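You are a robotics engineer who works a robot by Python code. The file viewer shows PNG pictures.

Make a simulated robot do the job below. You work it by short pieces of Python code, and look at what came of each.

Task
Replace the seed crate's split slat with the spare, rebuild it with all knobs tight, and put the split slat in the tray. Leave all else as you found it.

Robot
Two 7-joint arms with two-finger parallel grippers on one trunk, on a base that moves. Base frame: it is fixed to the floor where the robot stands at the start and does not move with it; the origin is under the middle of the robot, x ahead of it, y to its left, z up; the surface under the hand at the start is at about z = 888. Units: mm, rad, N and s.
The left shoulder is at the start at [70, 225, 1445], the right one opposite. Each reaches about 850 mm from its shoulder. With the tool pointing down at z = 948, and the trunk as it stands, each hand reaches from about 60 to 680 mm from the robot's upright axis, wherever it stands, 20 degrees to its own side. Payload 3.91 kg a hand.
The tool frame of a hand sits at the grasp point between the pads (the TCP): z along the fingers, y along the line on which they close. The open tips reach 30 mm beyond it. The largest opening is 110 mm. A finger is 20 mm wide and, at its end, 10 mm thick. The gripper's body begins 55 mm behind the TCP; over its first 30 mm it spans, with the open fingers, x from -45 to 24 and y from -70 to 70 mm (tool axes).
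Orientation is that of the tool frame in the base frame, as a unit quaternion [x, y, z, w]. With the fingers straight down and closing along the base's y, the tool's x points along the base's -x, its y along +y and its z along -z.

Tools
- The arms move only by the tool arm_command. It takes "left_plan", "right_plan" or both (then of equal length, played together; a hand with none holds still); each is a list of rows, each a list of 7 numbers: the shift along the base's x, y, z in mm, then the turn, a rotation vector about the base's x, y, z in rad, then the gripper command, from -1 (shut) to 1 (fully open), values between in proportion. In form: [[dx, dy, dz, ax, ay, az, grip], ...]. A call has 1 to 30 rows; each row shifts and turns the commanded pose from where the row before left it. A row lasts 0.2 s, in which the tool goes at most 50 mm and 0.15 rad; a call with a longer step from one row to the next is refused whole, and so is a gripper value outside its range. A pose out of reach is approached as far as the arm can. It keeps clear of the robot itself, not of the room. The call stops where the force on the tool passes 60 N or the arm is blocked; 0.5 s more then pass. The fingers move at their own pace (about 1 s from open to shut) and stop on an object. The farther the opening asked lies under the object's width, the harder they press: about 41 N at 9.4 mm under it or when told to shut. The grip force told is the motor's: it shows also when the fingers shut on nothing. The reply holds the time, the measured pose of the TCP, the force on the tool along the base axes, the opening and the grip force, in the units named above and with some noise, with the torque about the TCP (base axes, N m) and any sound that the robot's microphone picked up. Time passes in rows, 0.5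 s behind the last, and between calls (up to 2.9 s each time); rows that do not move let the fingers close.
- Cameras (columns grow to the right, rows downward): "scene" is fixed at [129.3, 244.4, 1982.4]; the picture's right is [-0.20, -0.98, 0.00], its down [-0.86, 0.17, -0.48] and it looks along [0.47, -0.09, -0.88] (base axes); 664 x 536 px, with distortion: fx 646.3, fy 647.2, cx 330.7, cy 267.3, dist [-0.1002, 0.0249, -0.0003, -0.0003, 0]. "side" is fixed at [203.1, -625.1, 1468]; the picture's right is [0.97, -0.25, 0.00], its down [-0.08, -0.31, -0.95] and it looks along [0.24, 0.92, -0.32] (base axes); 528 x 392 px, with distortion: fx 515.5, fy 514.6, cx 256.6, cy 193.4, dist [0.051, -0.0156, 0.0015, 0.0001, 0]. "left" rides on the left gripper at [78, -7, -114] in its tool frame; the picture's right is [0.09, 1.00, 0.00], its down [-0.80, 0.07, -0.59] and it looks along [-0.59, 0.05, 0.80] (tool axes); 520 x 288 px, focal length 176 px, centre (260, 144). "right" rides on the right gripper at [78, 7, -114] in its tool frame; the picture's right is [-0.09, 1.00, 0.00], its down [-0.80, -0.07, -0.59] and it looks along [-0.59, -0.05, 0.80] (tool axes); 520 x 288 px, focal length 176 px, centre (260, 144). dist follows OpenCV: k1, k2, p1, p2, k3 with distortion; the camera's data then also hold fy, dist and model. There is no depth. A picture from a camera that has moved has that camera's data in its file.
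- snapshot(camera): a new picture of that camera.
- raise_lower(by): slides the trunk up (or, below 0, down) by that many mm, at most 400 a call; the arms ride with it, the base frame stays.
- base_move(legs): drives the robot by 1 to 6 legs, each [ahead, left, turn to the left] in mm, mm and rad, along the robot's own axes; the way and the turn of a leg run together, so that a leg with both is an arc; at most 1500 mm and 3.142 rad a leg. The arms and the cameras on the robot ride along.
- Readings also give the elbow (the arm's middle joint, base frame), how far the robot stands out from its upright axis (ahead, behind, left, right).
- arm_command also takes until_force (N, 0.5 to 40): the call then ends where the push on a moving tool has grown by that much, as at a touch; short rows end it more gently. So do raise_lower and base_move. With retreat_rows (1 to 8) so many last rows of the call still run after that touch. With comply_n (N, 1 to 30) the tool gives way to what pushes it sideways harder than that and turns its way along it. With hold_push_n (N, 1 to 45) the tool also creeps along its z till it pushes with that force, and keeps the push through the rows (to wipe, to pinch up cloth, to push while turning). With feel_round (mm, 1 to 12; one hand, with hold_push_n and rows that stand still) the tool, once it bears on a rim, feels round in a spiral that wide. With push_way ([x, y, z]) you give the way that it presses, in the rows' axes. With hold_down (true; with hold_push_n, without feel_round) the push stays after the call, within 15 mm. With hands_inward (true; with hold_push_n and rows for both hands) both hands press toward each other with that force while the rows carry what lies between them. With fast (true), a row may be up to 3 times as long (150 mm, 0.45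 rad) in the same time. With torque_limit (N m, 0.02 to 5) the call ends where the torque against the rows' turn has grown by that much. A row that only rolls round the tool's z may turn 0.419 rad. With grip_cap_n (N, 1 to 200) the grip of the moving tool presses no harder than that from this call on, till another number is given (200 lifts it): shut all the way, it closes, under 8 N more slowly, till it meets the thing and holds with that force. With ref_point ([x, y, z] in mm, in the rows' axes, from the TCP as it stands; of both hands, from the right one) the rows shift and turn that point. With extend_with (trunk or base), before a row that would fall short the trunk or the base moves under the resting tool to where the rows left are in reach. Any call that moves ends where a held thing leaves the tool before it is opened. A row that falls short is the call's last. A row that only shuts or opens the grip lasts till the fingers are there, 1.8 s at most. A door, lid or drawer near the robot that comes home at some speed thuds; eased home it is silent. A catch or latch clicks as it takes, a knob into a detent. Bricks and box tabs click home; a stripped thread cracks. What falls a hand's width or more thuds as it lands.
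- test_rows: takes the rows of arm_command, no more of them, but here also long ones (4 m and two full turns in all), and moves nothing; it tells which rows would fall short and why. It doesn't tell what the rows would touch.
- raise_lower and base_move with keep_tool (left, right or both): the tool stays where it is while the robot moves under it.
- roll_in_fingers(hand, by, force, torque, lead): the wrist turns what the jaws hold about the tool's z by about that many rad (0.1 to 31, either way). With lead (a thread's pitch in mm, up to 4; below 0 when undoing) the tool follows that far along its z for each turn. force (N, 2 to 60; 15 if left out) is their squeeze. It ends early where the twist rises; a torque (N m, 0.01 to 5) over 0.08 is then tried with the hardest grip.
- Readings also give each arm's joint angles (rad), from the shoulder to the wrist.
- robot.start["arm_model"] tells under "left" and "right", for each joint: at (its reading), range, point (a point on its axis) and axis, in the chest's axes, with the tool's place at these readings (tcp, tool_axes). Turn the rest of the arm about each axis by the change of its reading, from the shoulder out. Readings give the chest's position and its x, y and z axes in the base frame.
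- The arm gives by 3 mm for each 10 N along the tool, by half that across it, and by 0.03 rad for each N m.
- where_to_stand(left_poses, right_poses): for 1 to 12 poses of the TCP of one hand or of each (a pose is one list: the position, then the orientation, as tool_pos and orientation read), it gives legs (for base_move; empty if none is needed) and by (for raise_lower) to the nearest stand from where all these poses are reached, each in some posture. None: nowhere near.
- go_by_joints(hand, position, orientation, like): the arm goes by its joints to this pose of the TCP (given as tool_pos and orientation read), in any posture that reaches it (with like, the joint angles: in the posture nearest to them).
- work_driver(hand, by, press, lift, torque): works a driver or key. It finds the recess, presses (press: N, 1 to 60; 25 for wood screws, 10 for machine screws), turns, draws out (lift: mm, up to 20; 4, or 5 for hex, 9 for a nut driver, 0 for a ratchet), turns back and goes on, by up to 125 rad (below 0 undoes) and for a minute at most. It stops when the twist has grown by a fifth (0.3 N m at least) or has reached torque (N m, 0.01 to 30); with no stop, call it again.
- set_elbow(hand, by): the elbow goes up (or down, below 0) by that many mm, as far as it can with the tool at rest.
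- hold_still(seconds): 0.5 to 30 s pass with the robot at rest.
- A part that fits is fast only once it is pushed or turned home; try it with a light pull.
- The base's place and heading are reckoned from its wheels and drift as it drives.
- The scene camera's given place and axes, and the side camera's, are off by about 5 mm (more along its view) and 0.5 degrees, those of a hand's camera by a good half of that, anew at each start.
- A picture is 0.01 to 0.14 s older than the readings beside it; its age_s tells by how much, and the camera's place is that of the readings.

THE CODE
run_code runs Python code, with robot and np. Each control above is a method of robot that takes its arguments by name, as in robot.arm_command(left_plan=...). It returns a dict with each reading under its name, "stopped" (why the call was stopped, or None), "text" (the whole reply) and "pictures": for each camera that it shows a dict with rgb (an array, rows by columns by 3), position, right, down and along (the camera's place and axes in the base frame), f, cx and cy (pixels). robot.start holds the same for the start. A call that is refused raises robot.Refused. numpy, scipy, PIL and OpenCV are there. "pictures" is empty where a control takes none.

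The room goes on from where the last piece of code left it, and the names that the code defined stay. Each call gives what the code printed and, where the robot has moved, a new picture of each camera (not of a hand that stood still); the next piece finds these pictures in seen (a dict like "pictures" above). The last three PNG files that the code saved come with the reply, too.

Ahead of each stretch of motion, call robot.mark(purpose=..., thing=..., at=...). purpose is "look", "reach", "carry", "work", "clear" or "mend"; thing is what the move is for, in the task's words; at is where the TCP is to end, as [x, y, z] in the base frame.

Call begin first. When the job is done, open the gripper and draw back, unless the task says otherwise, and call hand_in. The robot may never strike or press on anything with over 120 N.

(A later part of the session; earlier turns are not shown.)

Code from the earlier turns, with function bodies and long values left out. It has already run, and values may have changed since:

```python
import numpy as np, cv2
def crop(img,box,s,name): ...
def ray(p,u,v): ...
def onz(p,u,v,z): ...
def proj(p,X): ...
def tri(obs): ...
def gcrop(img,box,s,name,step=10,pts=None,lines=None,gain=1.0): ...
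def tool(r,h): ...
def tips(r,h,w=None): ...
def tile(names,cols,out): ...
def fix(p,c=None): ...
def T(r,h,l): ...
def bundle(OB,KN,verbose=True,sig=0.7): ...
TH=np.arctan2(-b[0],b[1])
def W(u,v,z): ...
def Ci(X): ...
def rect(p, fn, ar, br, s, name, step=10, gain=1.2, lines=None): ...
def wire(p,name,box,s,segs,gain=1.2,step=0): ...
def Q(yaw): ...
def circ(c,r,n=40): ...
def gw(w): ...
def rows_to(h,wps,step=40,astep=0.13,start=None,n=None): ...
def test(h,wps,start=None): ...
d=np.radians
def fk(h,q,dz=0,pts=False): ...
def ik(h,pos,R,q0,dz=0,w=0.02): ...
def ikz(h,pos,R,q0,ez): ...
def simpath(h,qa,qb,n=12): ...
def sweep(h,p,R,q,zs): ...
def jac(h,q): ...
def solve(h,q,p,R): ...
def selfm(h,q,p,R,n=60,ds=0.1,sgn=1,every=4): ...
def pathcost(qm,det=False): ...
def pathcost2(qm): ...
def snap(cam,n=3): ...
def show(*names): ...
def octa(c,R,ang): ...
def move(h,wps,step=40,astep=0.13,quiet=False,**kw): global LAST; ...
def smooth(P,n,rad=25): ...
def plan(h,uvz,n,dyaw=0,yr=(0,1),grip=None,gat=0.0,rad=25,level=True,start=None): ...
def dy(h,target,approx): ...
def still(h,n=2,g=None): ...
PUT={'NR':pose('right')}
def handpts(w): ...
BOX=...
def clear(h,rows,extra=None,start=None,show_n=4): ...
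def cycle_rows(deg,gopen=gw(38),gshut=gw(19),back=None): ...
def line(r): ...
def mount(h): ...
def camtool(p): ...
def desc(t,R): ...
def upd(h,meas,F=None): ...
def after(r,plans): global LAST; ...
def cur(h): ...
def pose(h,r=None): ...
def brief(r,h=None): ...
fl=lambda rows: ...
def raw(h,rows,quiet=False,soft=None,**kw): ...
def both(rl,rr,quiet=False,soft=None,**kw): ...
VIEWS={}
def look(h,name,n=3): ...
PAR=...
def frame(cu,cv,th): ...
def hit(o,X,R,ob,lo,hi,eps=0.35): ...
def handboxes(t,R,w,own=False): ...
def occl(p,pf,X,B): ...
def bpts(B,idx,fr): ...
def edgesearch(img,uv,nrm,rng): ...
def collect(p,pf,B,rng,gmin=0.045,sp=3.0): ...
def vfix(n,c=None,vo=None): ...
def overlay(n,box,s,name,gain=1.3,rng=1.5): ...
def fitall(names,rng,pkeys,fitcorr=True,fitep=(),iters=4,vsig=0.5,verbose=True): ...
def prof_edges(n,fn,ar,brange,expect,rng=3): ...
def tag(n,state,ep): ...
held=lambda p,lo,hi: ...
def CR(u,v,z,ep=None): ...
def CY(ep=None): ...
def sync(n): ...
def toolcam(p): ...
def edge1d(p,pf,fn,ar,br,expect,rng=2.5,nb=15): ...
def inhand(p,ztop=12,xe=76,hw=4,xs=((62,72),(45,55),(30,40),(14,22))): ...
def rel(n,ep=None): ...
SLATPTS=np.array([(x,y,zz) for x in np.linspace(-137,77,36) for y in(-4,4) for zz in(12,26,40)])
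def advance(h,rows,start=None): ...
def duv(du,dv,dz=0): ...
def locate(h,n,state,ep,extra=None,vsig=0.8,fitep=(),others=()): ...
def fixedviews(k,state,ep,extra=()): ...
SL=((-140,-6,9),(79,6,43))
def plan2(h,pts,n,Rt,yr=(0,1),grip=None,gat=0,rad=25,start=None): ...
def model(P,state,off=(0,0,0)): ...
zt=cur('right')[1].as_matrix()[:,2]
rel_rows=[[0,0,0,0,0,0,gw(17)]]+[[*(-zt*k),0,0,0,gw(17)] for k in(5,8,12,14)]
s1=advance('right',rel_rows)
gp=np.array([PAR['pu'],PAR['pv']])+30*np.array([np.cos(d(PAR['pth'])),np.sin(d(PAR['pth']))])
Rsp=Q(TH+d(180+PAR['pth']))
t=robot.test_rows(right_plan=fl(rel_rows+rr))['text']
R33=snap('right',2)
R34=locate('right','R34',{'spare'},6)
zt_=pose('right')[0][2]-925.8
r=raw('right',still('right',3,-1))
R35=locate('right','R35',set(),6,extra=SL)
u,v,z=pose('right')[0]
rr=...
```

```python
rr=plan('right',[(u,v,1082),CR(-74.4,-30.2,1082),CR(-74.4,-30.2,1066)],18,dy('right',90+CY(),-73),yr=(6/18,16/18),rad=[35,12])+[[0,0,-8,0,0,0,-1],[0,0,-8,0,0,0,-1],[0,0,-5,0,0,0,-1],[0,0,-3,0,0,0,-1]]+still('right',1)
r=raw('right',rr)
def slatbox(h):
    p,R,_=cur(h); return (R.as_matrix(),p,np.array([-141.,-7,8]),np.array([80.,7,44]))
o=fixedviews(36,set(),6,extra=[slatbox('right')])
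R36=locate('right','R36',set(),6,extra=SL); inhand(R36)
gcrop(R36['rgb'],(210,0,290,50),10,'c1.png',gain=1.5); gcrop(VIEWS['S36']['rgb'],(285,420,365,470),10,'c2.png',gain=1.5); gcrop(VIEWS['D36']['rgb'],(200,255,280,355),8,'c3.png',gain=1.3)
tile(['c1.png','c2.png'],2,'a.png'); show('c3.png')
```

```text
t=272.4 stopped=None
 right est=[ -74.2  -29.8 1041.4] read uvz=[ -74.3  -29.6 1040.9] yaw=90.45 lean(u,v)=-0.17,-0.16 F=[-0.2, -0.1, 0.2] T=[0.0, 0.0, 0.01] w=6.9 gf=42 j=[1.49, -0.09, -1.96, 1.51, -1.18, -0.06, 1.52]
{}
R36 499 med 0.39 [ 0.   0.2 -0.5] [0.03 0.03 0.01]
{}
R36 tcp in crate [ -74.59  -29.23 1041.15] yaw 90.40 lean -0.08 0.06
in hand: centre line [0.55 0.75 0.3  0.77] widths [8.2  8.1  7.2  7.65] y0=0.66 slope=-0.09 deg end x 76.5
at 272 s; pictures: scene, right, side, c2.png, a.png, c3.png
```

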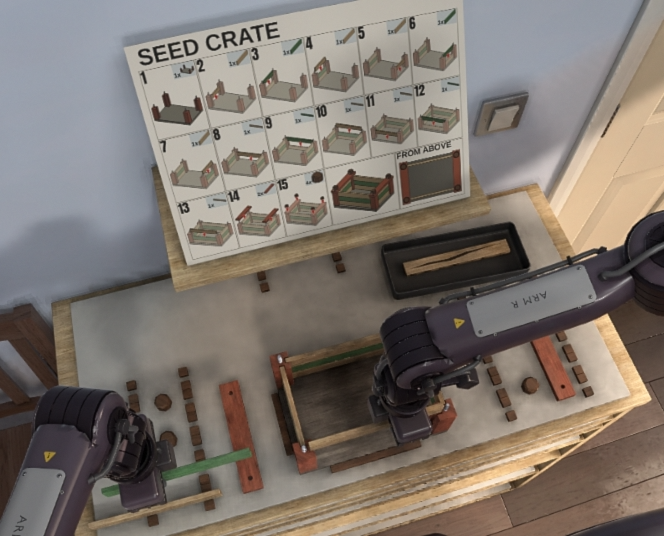

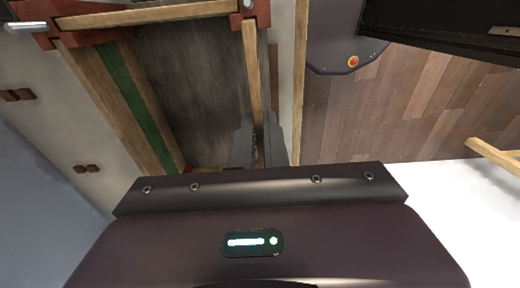

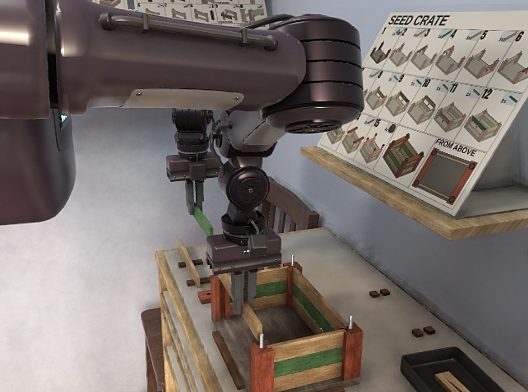

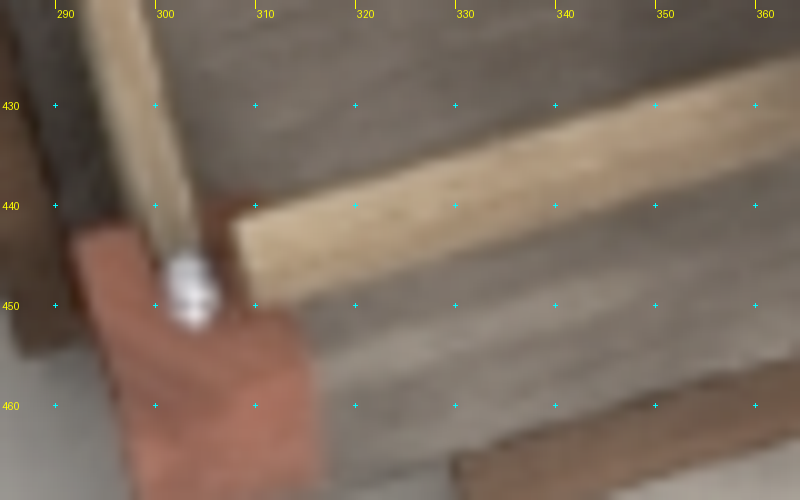

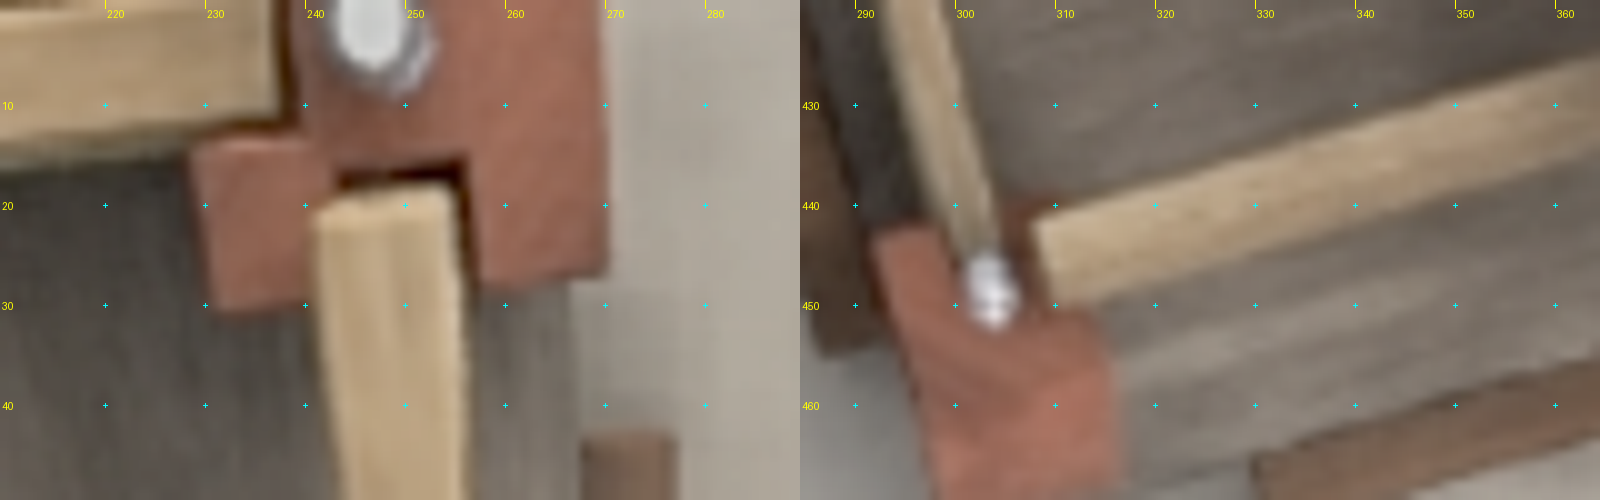

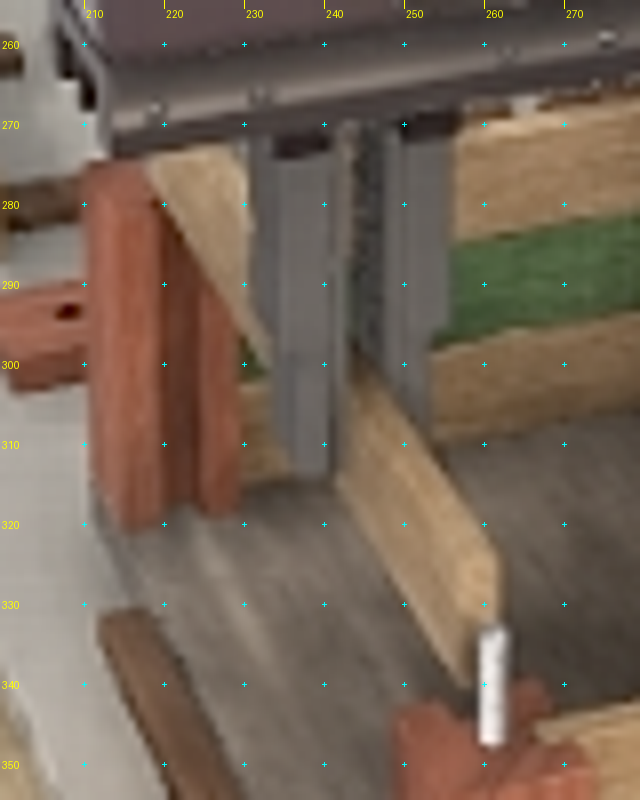

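```python
def E(n,fn,ar,br,ex,rng=2): return edge1d(VIEWS[n],vfix(n),fn,ar,br,ex,rng)
def Wc(n): 
    ep=VIEWS[n]['ep']; return lambda u,v,z:W(*CR(u,v,z,ep))
for n,sg in(('R29',-1),('R30',-1),('L26',1),('L27',1)):
    w=Wc(n); e=E(n,lambda a,b:w(a,b,996.8),(-95,-55),(sg*101.5,sg*106),(-89.7,-79.8,-70,-60)); e2=E(n,lambda a,b:w(b,a,996.8),(95*sg,112*sg) if sg>0 else(-112,-95),(-72.5,-71.5) if sg<0 else (-72.5,-71.5),(sg*108,),2)
    print(n,'post/groove u',e,'centre',round((e[1]+e[2])/2,2),round((e[0]+e[3])/2,2),'back wall',e2)
def farend(n,ztop,sg):
    w=Wc(n); out=[]
    for br in((20,40),(45,65),(70,90),(92,103)):
        br=(sg*br[0],sg*br[1])
        a=E(n,lambda a,b:w(a,b,ztop),(-80,-60),br,(-71,),3)[0]; b_=E(n,lambda a,b:w(a,b,ztop-28),(-90,-70),br,(-79,),3)[0]
        out.append((np.mean(br),a,b_,round((a+b_)/2,2)))
    e=E(n,lambda a,b:w(b,a,ztop),(100,114) if sg>0 else(-114,-100),(-77,-73),(sg*106.5,),3)
    p=E(n,lambda a,b:w(a,b,996.8),(-95,-55),(sg*118,sg*127),(-89.7,-60),2.5)
    print(n,'v,far top edge,near bottom edge,centre:',out,'end',e,'post',p,round(np.mean(p),2))
farend('S36',1029.1,1); farend('S31',1029.5,1)
```

```text
R29 post/groove u [-89.85, -79.7, -70.0, -60.05] centre -74.85 -74.95 back wall [-108.25]
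R30 post/groove u [-89.55, -79.7, -69.9, -59.95] centre -74.8 -74.75 back wall [-109.25]
L26 post/groove u [-89.45, -79.8, -69.9, -60.05] centre -74.85 -74.75 back wall [107.7]
L27 post/groove u [-89.6, -79.85, -70.0, -60.1] centre -74.92 -74.85 back wall [108.25]
S36 v,far top edge,near bottom edge,centre: [(np.float64(30.0), -70.85, -78.4, -74.62), (np.float64(55.0), -70.95, -78.4, -74.68), (np.float64(80.0), -71.25, -78.7, -74.97), (np.float64(97.5), -71.25, -78.7, -74.97)] end [106.8] post [-92.15, -59.8] -75.97
S31 v,far top edge,near bottom edge,centre: [(np.float64(30.0), -69.95, -77.6, -73.78), (np.float64(55.0), -70.25, -77.5, -73.88), (np.float64(80.0), -70.55, -77.5, -74.03), (np.float64(97.5), -70.45, -77.65, -74.05)] end [105.8] post [-92.15, -59.9] -76.03
at 272 s; pictures: none, as the robot has not moved
```

```python
rows=[[*duv(0,-0.25,-1.5),0,0,0,-1]]*2+[[0,0,-2,0,0,0,-1]]*3+[[0,0,-4.9,0,0,0,-1]]*15+[[0,0,-2,0,0,0,-1]]*5
r=raw('right',rows,until_force=4)
```

```text
t=277.9 stopped=stopped in row 25 (right hand): the force on the tool changed by as much as was asked; the commanded pose now lies on the row's line, as far along as the tool got
 right est=[-74.2 -29.2 953. ] read uvz=[-73.9 -27.6 953. ] yaw=90.45 lean(u,v)=-0.17,-0.16 F=[0.5, -0.9, -0.1] T=[-0.02, 0.03, -0.04] w=6.9 gf=41 j=[1.31, -0.16, -2.09, 1.29, -1.04, -0.12, 1.4]
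at 278 s; pictures: scene, right, side
```

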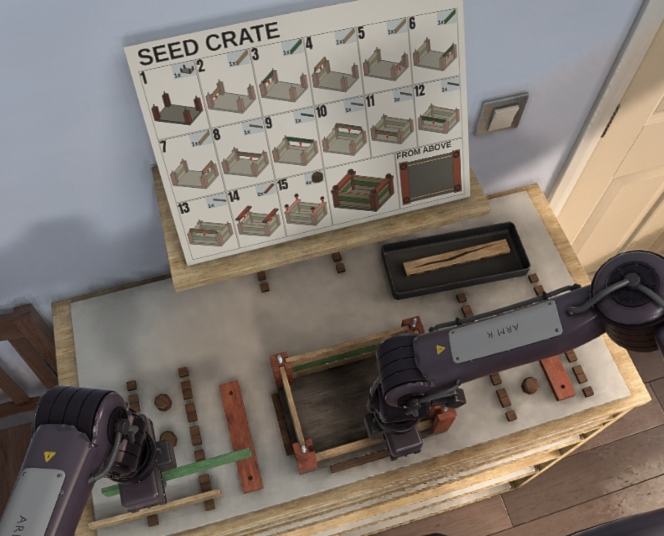

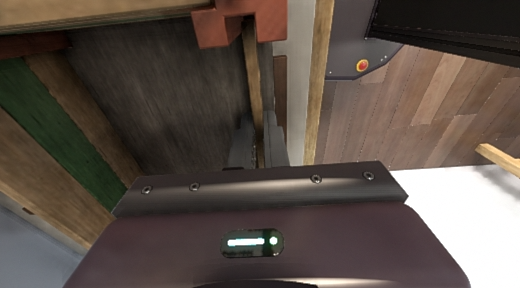

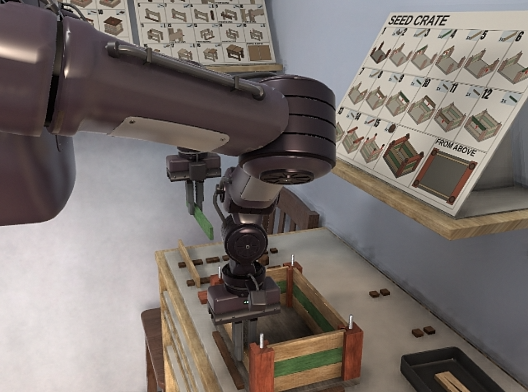

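```python
robot.mark(purpose='clear',thing='spare slat',at=W(0,-350.6,968).tolist())
r=raw('right',still('right',1,gw(26)),quiet=True)
BOX['wallN']=((-79,-71),(-100,100),(898,941))
robot.mark(purpose='carry',thing='green slat of the near wall',at=W(*CR(-74.4,29.9,981)).tolist())
u,v,z=pose('right')[0]; pu_,pv_,_=PUT['railR'][0]
rr=plan('right',[(u,v,1078),(pu_,pv_,1078),(pu_,pv_,968)],20,dy('right',180,90),yr=(6/20,19/20),grip=gw(52),gat=0.4,rad=[35,70])
rl=still('left',7)+plan('left',[CR(-74.4,29.9,1082),CR(-74.4,29.9,1066)],12,dy('left',-89.75+CY(),0),rad=[12])+[[0,0,-8,0,0,0,-1],[0,0,-8,0,0,0,-1],[0,0,-5,0,0,0,-1],[0,0,-3,0,0,0,-1]]+still('left',1)
clear('right',rr); clear('left',rl,extra=SLATPTS); print(robot.test_rows(left_plan=rl,right_plan=rr+still('right',4,gw(52)))['text'])
for i in (8,10,12,14): print(i,Ci(advance('left',rl[:i])[0]).round(0),Ci(advance('right',rr[:i])[0]).round(0))
```

```text
right clearance [('wallN', (8.0, 0)), ('knobNR', (26.0, 7)), ('lyingrailR', (28.3, 19)), ('lyingFR', (36.6, 19))]
left clearance [('postNR', (4.0, 23)), ('postNL', (4.0, 22)), ('knobNR', (5.0, 19)), ('knobNL', (5.0, 19))]
every row is in reach
8 [ -71.  312. 1081.] [ -55. -114. 1078.]
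10 [ -72.  265. 1081.] [ -40. -178. 1078.]
12 [ -73.  205. 1081.] [ -25. -242. 1078.]
14 [ -73.  141. 1082.] [ -11. -302. 1076.]
at 279 s; pictures: scene, right, side
```

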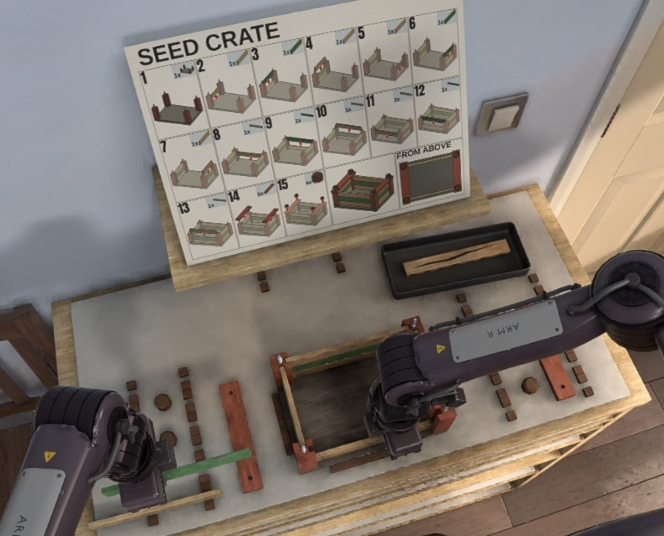

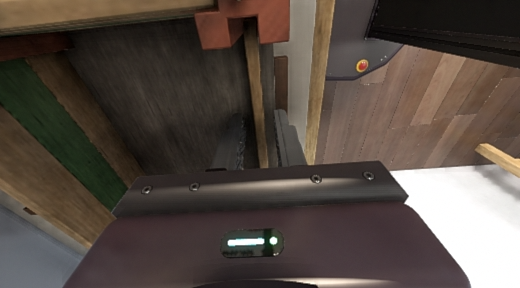

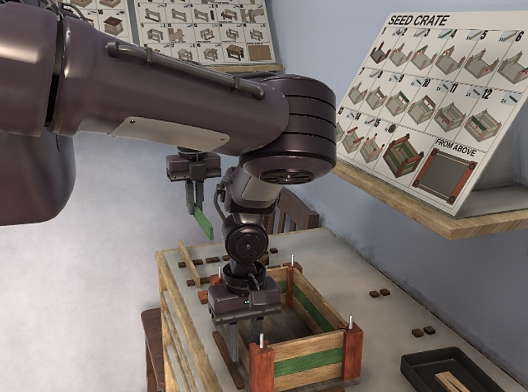

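```python
r=both(rl,rr)
o=fixedviews(37,{'n0'},7,extra=[slatbox('left')])
L37=locate('left','L37',{'n0'},7,extra=SL,fitep=(7,),others=o); k,xe=inhand(L37)
def nearend(n,ztop):
    w=Wc(n); sg=1 if VIEWS[n]['cam']=='left' else -1; out=[]
    for br in((45,60),(70,85),(90,103)):
        e=E(n,lambda a,b:w(a,b,ztop),(-85,-65),(sg*br[0],sg*br[1]),(-78.9,-70.9),2.2); out.append((e,round(np.mean(e),2)))
    e=E(n,lambda a,b:w(b,a,ztop),(100,113) if sg>0 else(-113,-100),(-77,-73),(sg*106.5,),2.5)
    p=E(n,lambda a,b:w(a,b,996.8),(-95,-55),(sg*101.5,sg*106),(-89.7,-60),2)
    print(n,'slat',out,'end',e,'post',p,round(np.mean(p),2))
zt_=pose('left')[0][2]-12; nearend('L37',zt_); farend('S37',zt_,-1)
gcrop(L37['rgb'],(230,0,310,50),10,'c1.png',gain=1.5); gcrop(VIEWS['S37']['rgb'],(385,385,465,435),10,'c2.png',gain=1.5); gcrop(VIEWS['D37']['rgb'],(200,265,290,375),8,'c3.png',gain=1.3)
tile(['c1.png','c2.png'],2,'a.png'); show('c3.png')
```

```text
t=284.8 stopped=None
 left est=[ -74.2   30.2 1042.9] read uvz=[ -74.3   30.3 1044. ] yaw=-89.87 lean(u,v)=-0.24,0.09 F=[-0.9, 0.6, -0.3] T=[0.0, -0.01, 0.0] w=6.6 gf=42 j=[1.44, 0.73, -1.92, 2.02, -1.21, -0.28, 1.34]
 right est=[-1.000e-01 -3.512e+02  9.688e+02] read uvz=[-1.000e-01 -3.514e+02  9.691e+02] yaw=-180.12 lean(u,v)=-0.22,0.24 F=[-0.4, 0.1, 0.7] T=[0.02, -0.03, -0.02] w=51.6 gf=0 j=[1.48, 0.65, -2.17, 1.52, -0.9, -0.05, -0.77]
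{}
L37 511 med 0.40 [0.2 0.  0.7] [ 0.01 -0.01 -0.01]
S37 336 med 0.18  
D37 601 med 0.25  
{7: array([-1.05, -0.22,  0.12])}
L37 tcp in crate [ -73.58   30.58 1043.74] yaw -89.95 lean -0.08 -0.07
in hand: centre line [-1.08 -1.02 -0.62 -0.27] widths [8.65 8.55 7.35 7.95] y0=-0.02 slope=-0.99 deg end x 76.55
L37 slat [([-77.85, -69.9], np.float64(-73.88)), ([-78.95, -70.2], np.float64(-74.58)), ([-79.0, -70.4], np.float64(-74.7))] end [107.85] post [-89.6, -59.8] -74.7
S37 v,far top edge,near bottom edge,centre: [(np.float64(-30.0), -70.75, -77.25, -74.0), (np.float64(-55.0), -70.15, -77.3, -73.72), (np.float64(-80.0), -70.1, -77.65, -73.88), (np.float64(-97.5), -69.45, -78.05, -73.75)] end [-106.6] post [-92.15, -59.8] -75.97
at 285 s; pictures: scene, right, left, side, c2.png, a.png, c3.png
```

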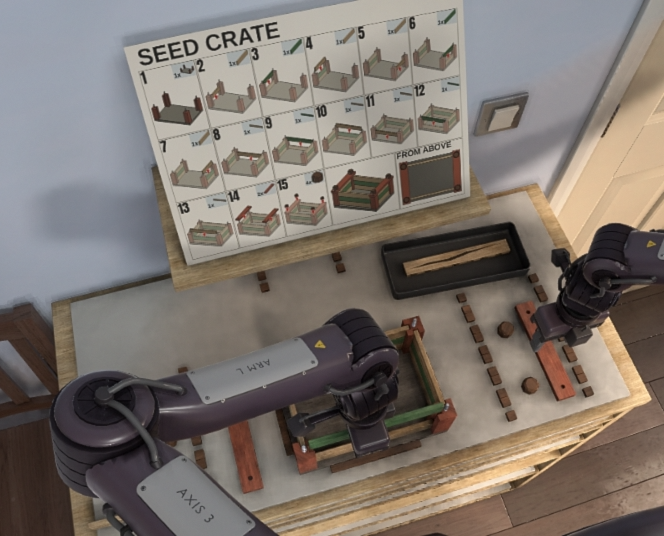

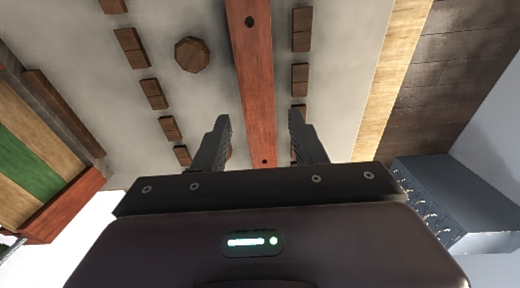

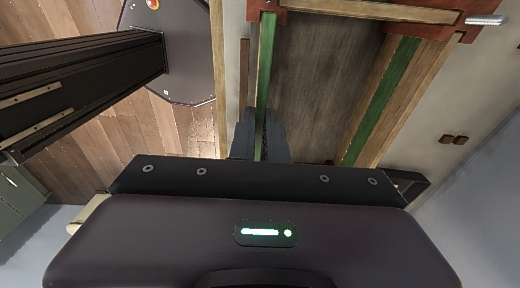

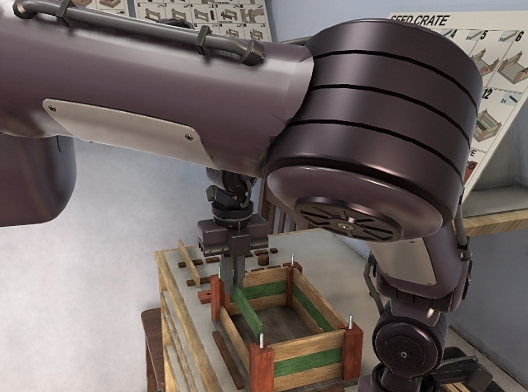

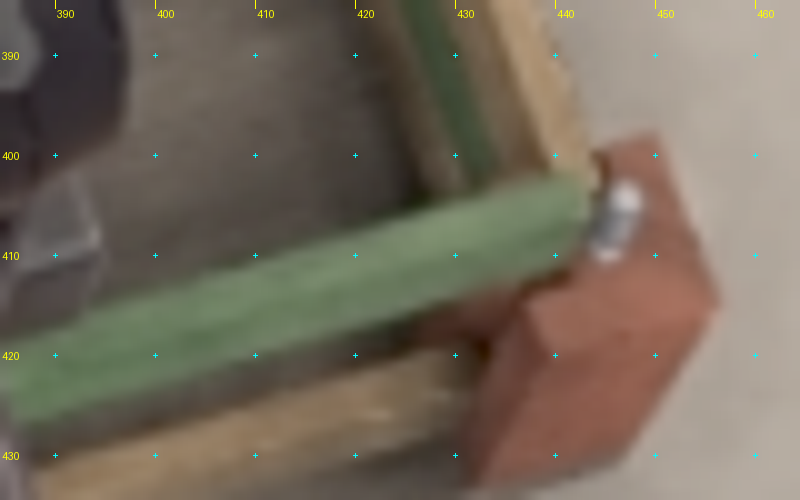

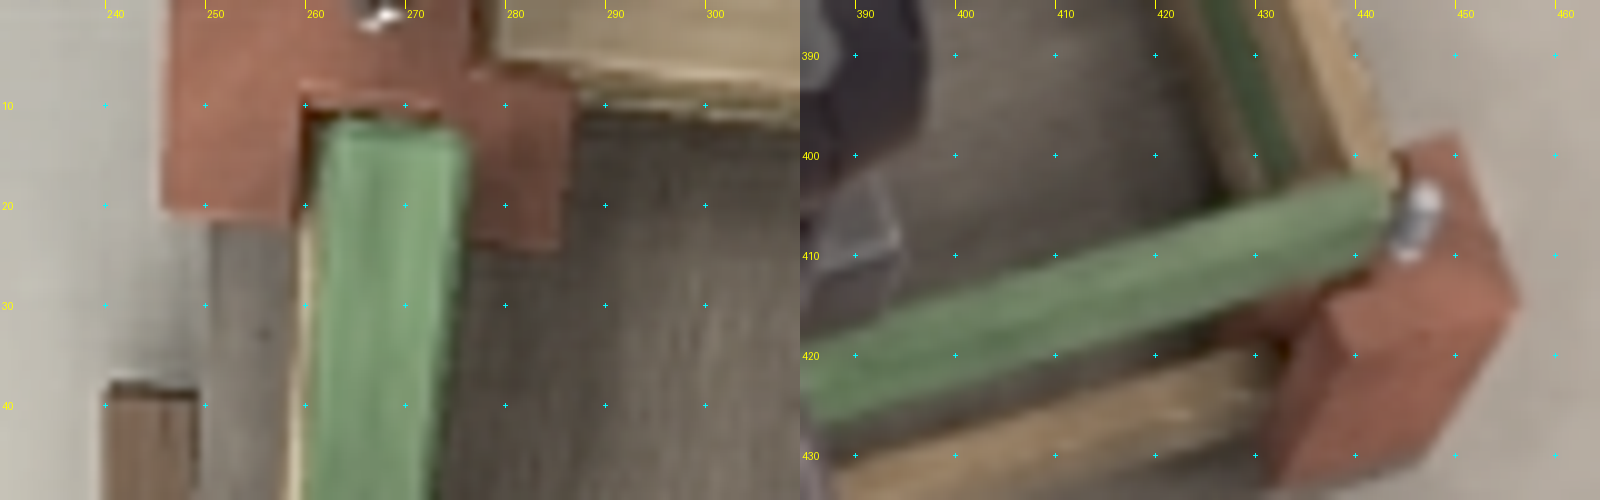

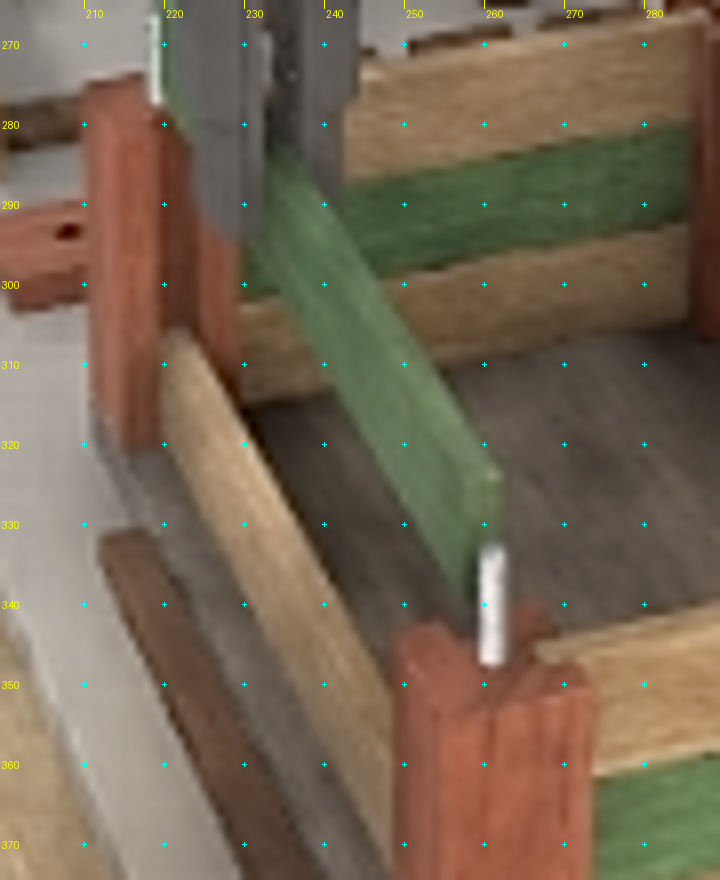

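```python
rows=[[*duv(-0.75,-0.3,-2),0,0,0,-1]]+[[0,0,-2,0,0,0,-1]]*4+[[0,0,-4.8,0,0,0,-1]]*10+[[0,0,-2,0,0,0,-1]]*5
r=raw('left',rows,until_force=4)
```

```text
t=289.2 stopped=stopped in row 20 (left hand): the force on the tool changed by as much as was asked; the commanded pose now lies on the row's line, as far along as the tool got
 left est=[-74.6  30.3 980.4] read uvz=[-74.6  30.3 980.4] yaw=-89.87 lean(u,v)=-0.25,-0.07 F=[0.1, -0.2, 0.5] T=[-0.01, 0.0, -0.01] w=6.6 gf=41 j=[1.34, 0.67, -2.0, 1.88, -1.07, -0.34, 1.24]
at 289 s; pictures: scene, left, side
```

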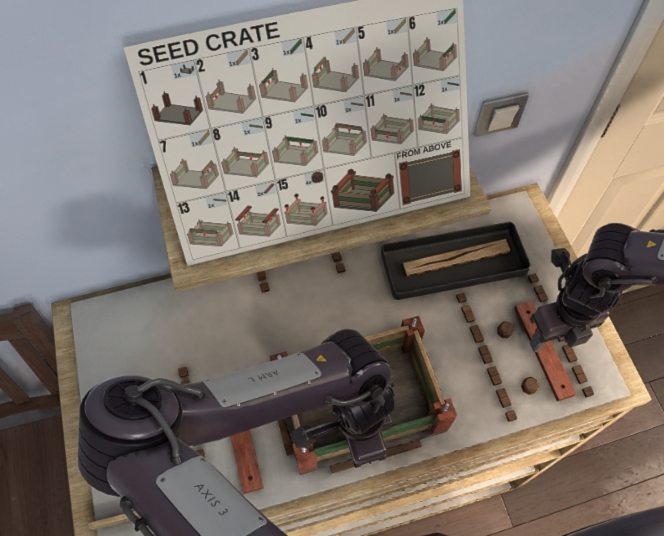

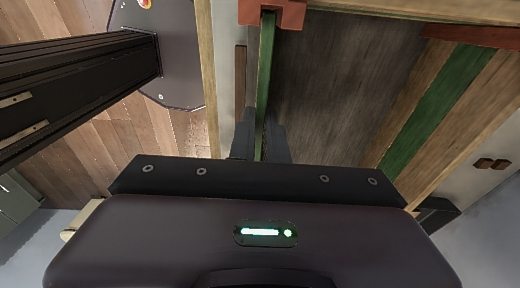

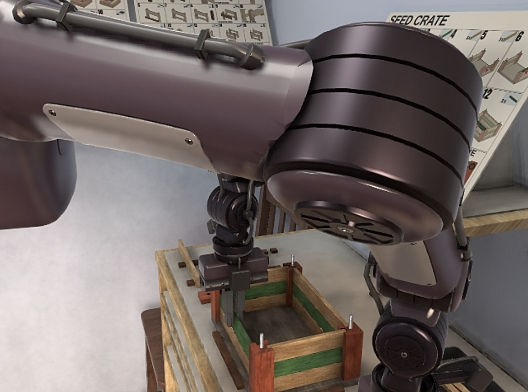

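```python
robot.mark(purpose='clear',thing='green slat of the near wall',at=W(-74.6,30,1040).tolist())
r=raw('left',still('left',1,gw(26)),quiet=True)
BOX['wallN']=((-79,-71),(-100,100),(898,969))
robot.mark(purpose='reach',thing='top slat of the near wall',at=W(*PUT['top'][0]).tolist())
u,v,z=pose('left')[0]; a,b,c=PUT['top'][0]
rl=plan('left',[(u,v,1074),(a,b,1074),(a,b,964)],17,dy('left',-90.2,0),rad=[35,60])
clear('left',rl)
r=raw('left',rl+still('left',1))
L38=locate('left','L38',{'n0','n1'},7,extra=((-140,-7,34),(79,7,70)))
inhand(L38,ztop=pose('left')[0][2]-926); print(pose('left'),PUT['top'])
```

```text
left clearance [('wallN', (8.7, 0)), ('lyingtop', (11.1, 16)), ('knobNL', (23.4, 5)), ('wallL', (46.0, 5))]
t=295.4 stopped=None
 left est=[-82.1 396.9 963.9] read uvz=[-81.5 396.5 963.8] yaw=-89.87 lean(u,v)=0.33,0.15 F=[-0.8, -0.2, 0.1] T=[-0.02, 0.04, 0.0] w=25.7 gf=0 j=[1.29, 1.48, -2.04, 1.59, -0.81, -0.04, 0.19]
{}
L38 119 med 0.19 [-0.1 -0.1  0.3] [-0.01 -0.01 -0.01]
{}
L38 tcp in crate [-80.79 397.05 963.83] yaw -90.05 lean 0.27 0.21
in hand: centre line [-2.   -2.   -2.   -1.18] widths [8.   8.   8.   8.45] y0=-1.14 slope=-0.88 deg end x 76.4
(array([-81.55568362, 397.06895241, 963.82759735]), np.float64(-89.87228965752266)) (array([-83.70449398, 397.61908021, 938.9686242 ]), np.float64(-90.35806219831393))
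at 295 s; pictures: scene, left, side
```

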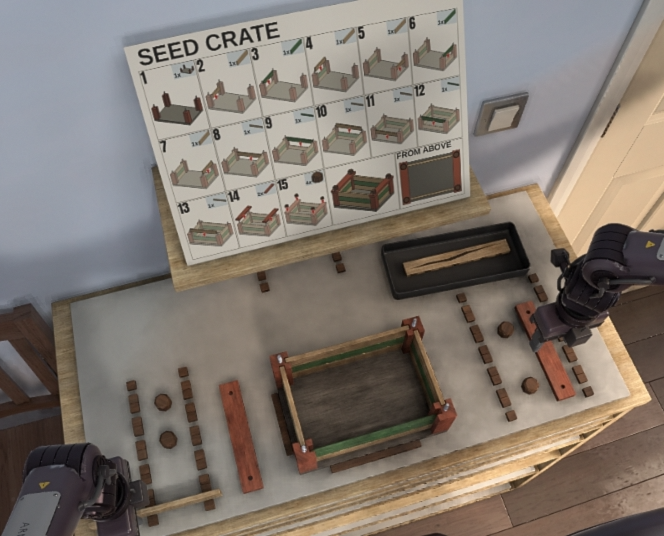

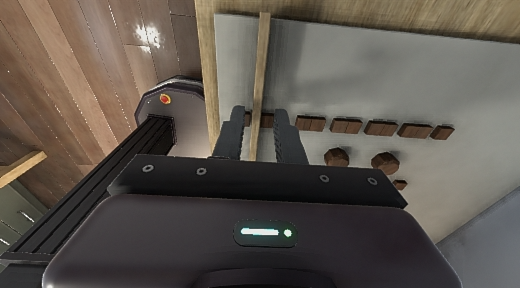

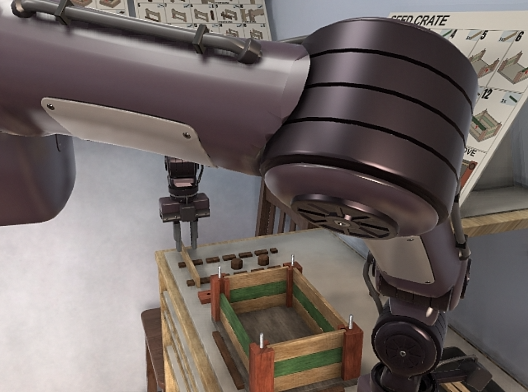

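```python
print(edge1d(L38,vfix('L38'),lambda a,b:W(a,b,926),(-95,-72),(440,465),(-88.3,-80.3)),edge1d(L38,vfix('L38'),lambda a,b:W(a,b,926),(-95,-72),(405,425),(-88.3,-80.3)))
r=raw('left',plan('left',[(-83.7,397.3,938)],4,dy('left',-90.1,0))+still('left',1),quiet=True)
assert np.linalg.norm(r['left_contact_force'])<5
r=raw('left',still('left',3,-1))
L39=look('left','L39'); k,xe=inhand(L39)
del BOX['lyingtop']
robot.mark(purpose='carry',thing='top slat of the near wall',at=W(*CR(-74.4,30,1009)).tolist())
u,v,z=pose('left')[0]; vt=106.6-(xe+0.4)
lift=[[0,0,4,0,0,0,-1],[0,0,8,0,0,0,-1]]
rl=lift+plan('left',[(u,v,1082),CR(-74.5,vt,1082),CR(-74.5,vt,1066)],18,dy('left',-89.95+CY(),0),rad=[45,12],start=advance('left',lift))+[[0,0,-8,0,0,0,-1],[0,0,-8,0,0,0,-1],[0,0,-5,0,0,0,-1],[0,0,-3,0,0,0,-1]]+still('left',1)
clear('left',rl[:20],extra=SLATPTS); print(vt)
r=raw('left',rl)
o=fixedviews(40,{'n0','n1'},8,extra=[slatbox('left')])
L40=locate('left','L40',{'n0','n1'},8,extra=SL,fitep=(8,),others=o); k,xe=inhand(L40)
zt_=pose('left')[0][2]-12; nearend('L40',zt_); farend('S40',zt_,-1)
gcrop(L40['rgb'],(230,0,310,50),10,'c1.png',gain=1.5); gcrop(VIEWS['S40']['rgb'],(385,385,465,435),10,'c2.png',gain=1.5)
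tile(['c1.png','c2.png'],2,'a.png')
```

```text
[-87.65, -80.0] [-87.95, -80.45]
t=297.7 stopped=None
 left est=[-84.  397.3 937.8] read uvz=[-85.1 397.4 937. ] yaw=-90.20 lean(u,v)=-0.41,-0.06 F=[-0.2, -0.2, -0.1] T=[-0.01, -0.08, 0.07] w=6.8 gf=41 j=[1.22, 1.41, -2.06, 1.52, -0.73, -0.01, 0.19]
in hand: centre line [-0.5  -0.58 -0.57 -0.55] widths [7.8  7.65 7.55 7.6 ] y0=-0.59 slope=0.05 deg end x 75.45
left clearance [('knobNL', (5.9, 19)), ('knobNR', (7.0, 19)), ('postNR', (28.0, 19)), ('postNL', (28.0, 19))]
30.749999999999986
t=303.6 stopped=None
 left est=[ -76.3   30.4 1041.9] read uvz=[ -77.2   30.2 1041.9] yaw=-90.20 lean(u,v)=0.32,-0.18 F=[-1.0, 1.4, -0.4] T=[0.05, 0.02, -0.01] w=6.8 gf=41 j=[1.46, 0.73, -1.94, 2.04, -1.2, -0.28, 1.35]
{}
L40 499 med 0.41 [0.1 0.3 0.3] [ 0.04 -0.01  0.02]
S40 327 med 0.19  
D40 636 med 0.26  
{8: array([-0.81, -0.24, -0.  ])}
L40 tcp in crate [ -75.76   31.03 1042.34] yaw -90.31 lean 0.28 -0.08
in hand: centre line [-0.43 -0.4  -0.17 -0.3 ] widths [8.55 8.5  8.25 6.  ] y0=-0.17 slope=-0.21 deg end x 76.1
L40 slat [([-78.8, -71.65], np.float64(-75.22)), ([-80.05, -71.55], np.float64(-75.8)), ([-80.0, -71.4], np.float64(-75.7))] end [107.2] post [-89.5, -59.5] -74.5
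S40 v,far top edge,near bottom edge,centre: [(np.float64(-30.0), -72.4, -79.6, -76.0), (np.float64(-55.0), -72.4, -80.0, -76.2), (np.float64(-80.0), -72.5, -80.15, -76.33), (np.float64(-97.5), -72.9, -80.1, -76.5)] end [-106.8] post [-92.15, -59.75] -75.95
at 304 s; pictures: scene, left, side, c1.png, c2.png, a.png
```

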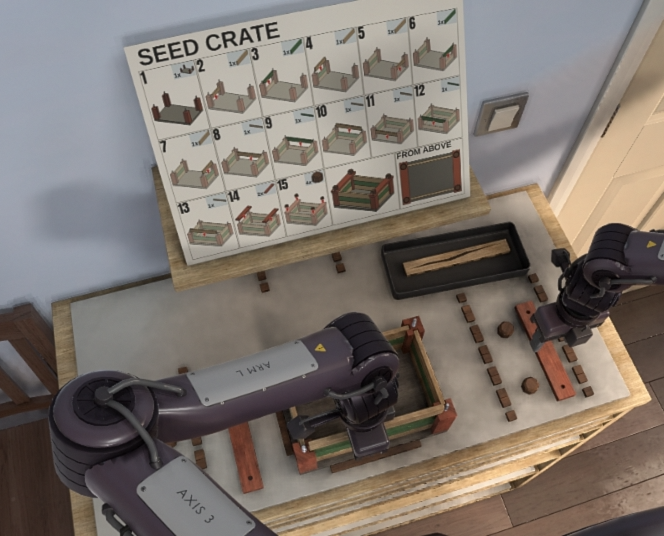

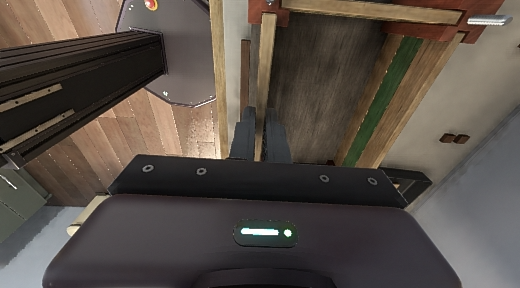

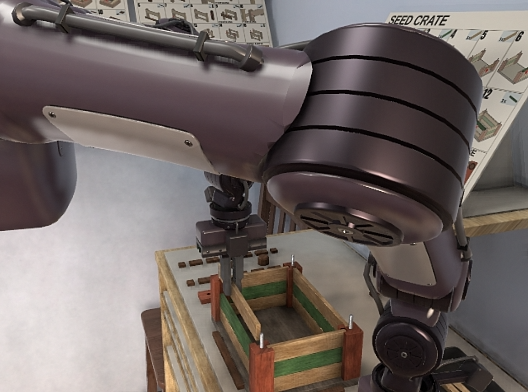

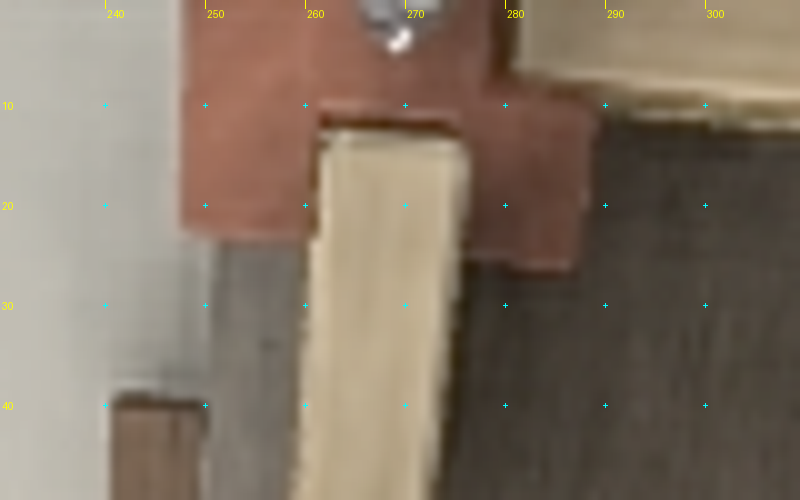

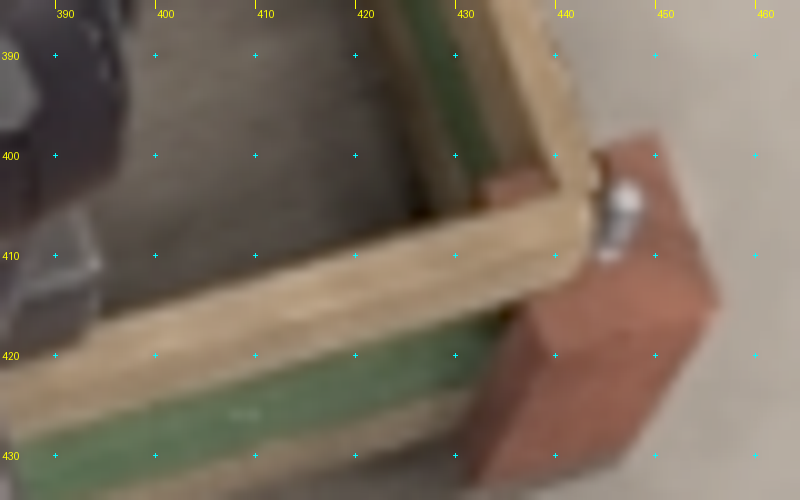

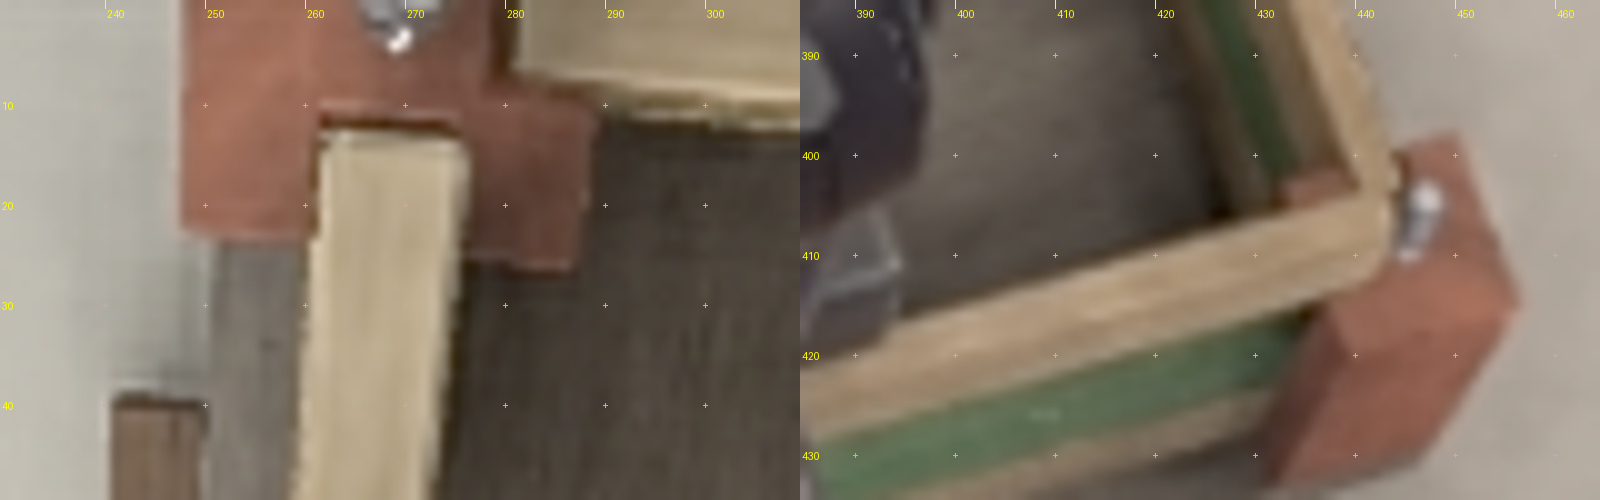

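```python
r=raw('left',[[*duv(1.3,-0.2,-2.2),0,0,0,-1]]+still('left',1))
o=fixedviews(41,{'n0','n1'},8,extra=[slatbox('left')])
L41=locate('left','L41',{'n0','n1'},8,extra=SL)
zt_=pose('left')[0][2]-12; nearend('L41',zt_); farend('S41',zt_,-1)
```

```text
t=304.1 stopped=None
 left est=[ -74.1   30.9 1040. ] read uvz=[ -74.6   30.  1038.6] yaw=-90.03 lean(u,v)=0.16,-0.17 F=[0.1, 0.7, -0.1] T=[0.01, 0.04, 0.05] w=6.8 gf=41 j=[1.46, 0.73, -1.94, 2.03, -1.2, -0.28, 1.34]
{}
L41 498 med 0.46 [0.4 0.  0.2] [ 0.04 -0.01 -0.01]
{}
L41 tcp in crate [ -74.16   30.84 1040.17] yaw -90.25 lean 0.28 -0.12
L41 slat [([-77.45, -70.05], np.float64(-73.75)), ([-78.25, -70.05], np.float64(-74.15)), ([-78.1, -69.95], np.float64(-74.03))] end [107.05] post [-89.85, -59.8] -74.82
S41 v,far top edge,near bottom edge,centre: [(np.float64(-30.0), -70.75, -77.85, -74.3), (np.float64(-55.0), -70.85, -78.25, -74.55), (np.float64(-80.0), -70.9, -78.45, -74.68), (np.float64(-97.5), -71.1, -78.45, -74.78)] end [-107.05] post [-92.15, -59.75] -75.95
at 304 s; pictures: scene, side
```

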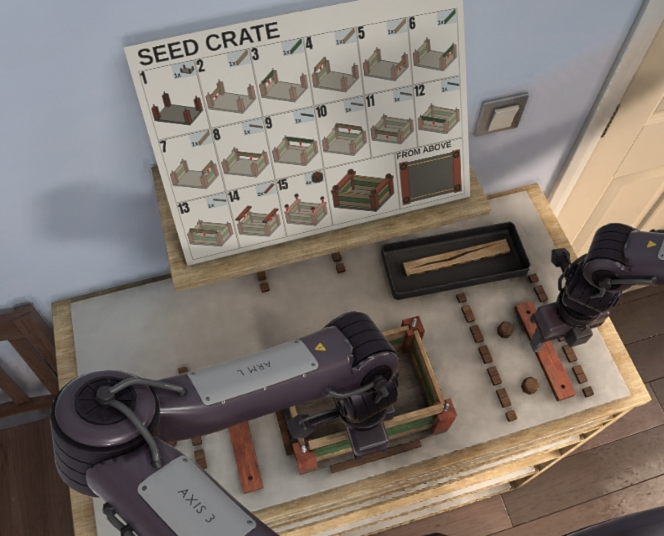

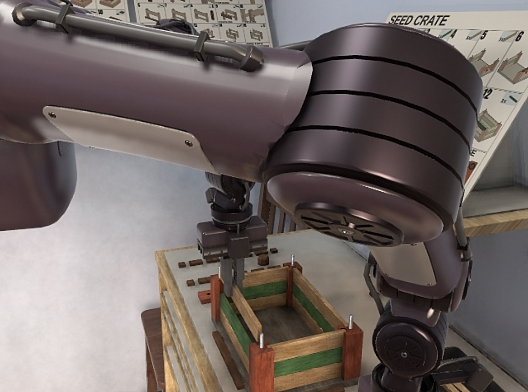

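```python
rows=[[*duv(-0.3,0,-1.5),0,0,0,-1]]+[[0,0,-2,0,0,0,-1]]*3+[[0,0,-4.8,0,0,0,-1]]*4+[[0,0,-2,0,0,0,-1]]*6
r=raw('left',rows,until_force=4)
```

```text
t=307.4 stopped=stopped in row 14 (left hand): the force on the tool changed by as much as was asked; the commanded pose now lies on the row's line, as far along as the tool got
 left est=[ -74.3   30.8 1007.8] read uvz=[ -75.7   29.5 1007.8] yaw=-90.03 lean(u,v)=0.16,-0.17 F=[-0.1, -0.3, 0.1] T=[-0.02, 0.04, 0.02] w=6.8 gf=41 j=[1.39, 0.7, -1.97, 1.96, -1.13, -0.32, 1.29]
at 307 s; pictures: scene, left, side
```

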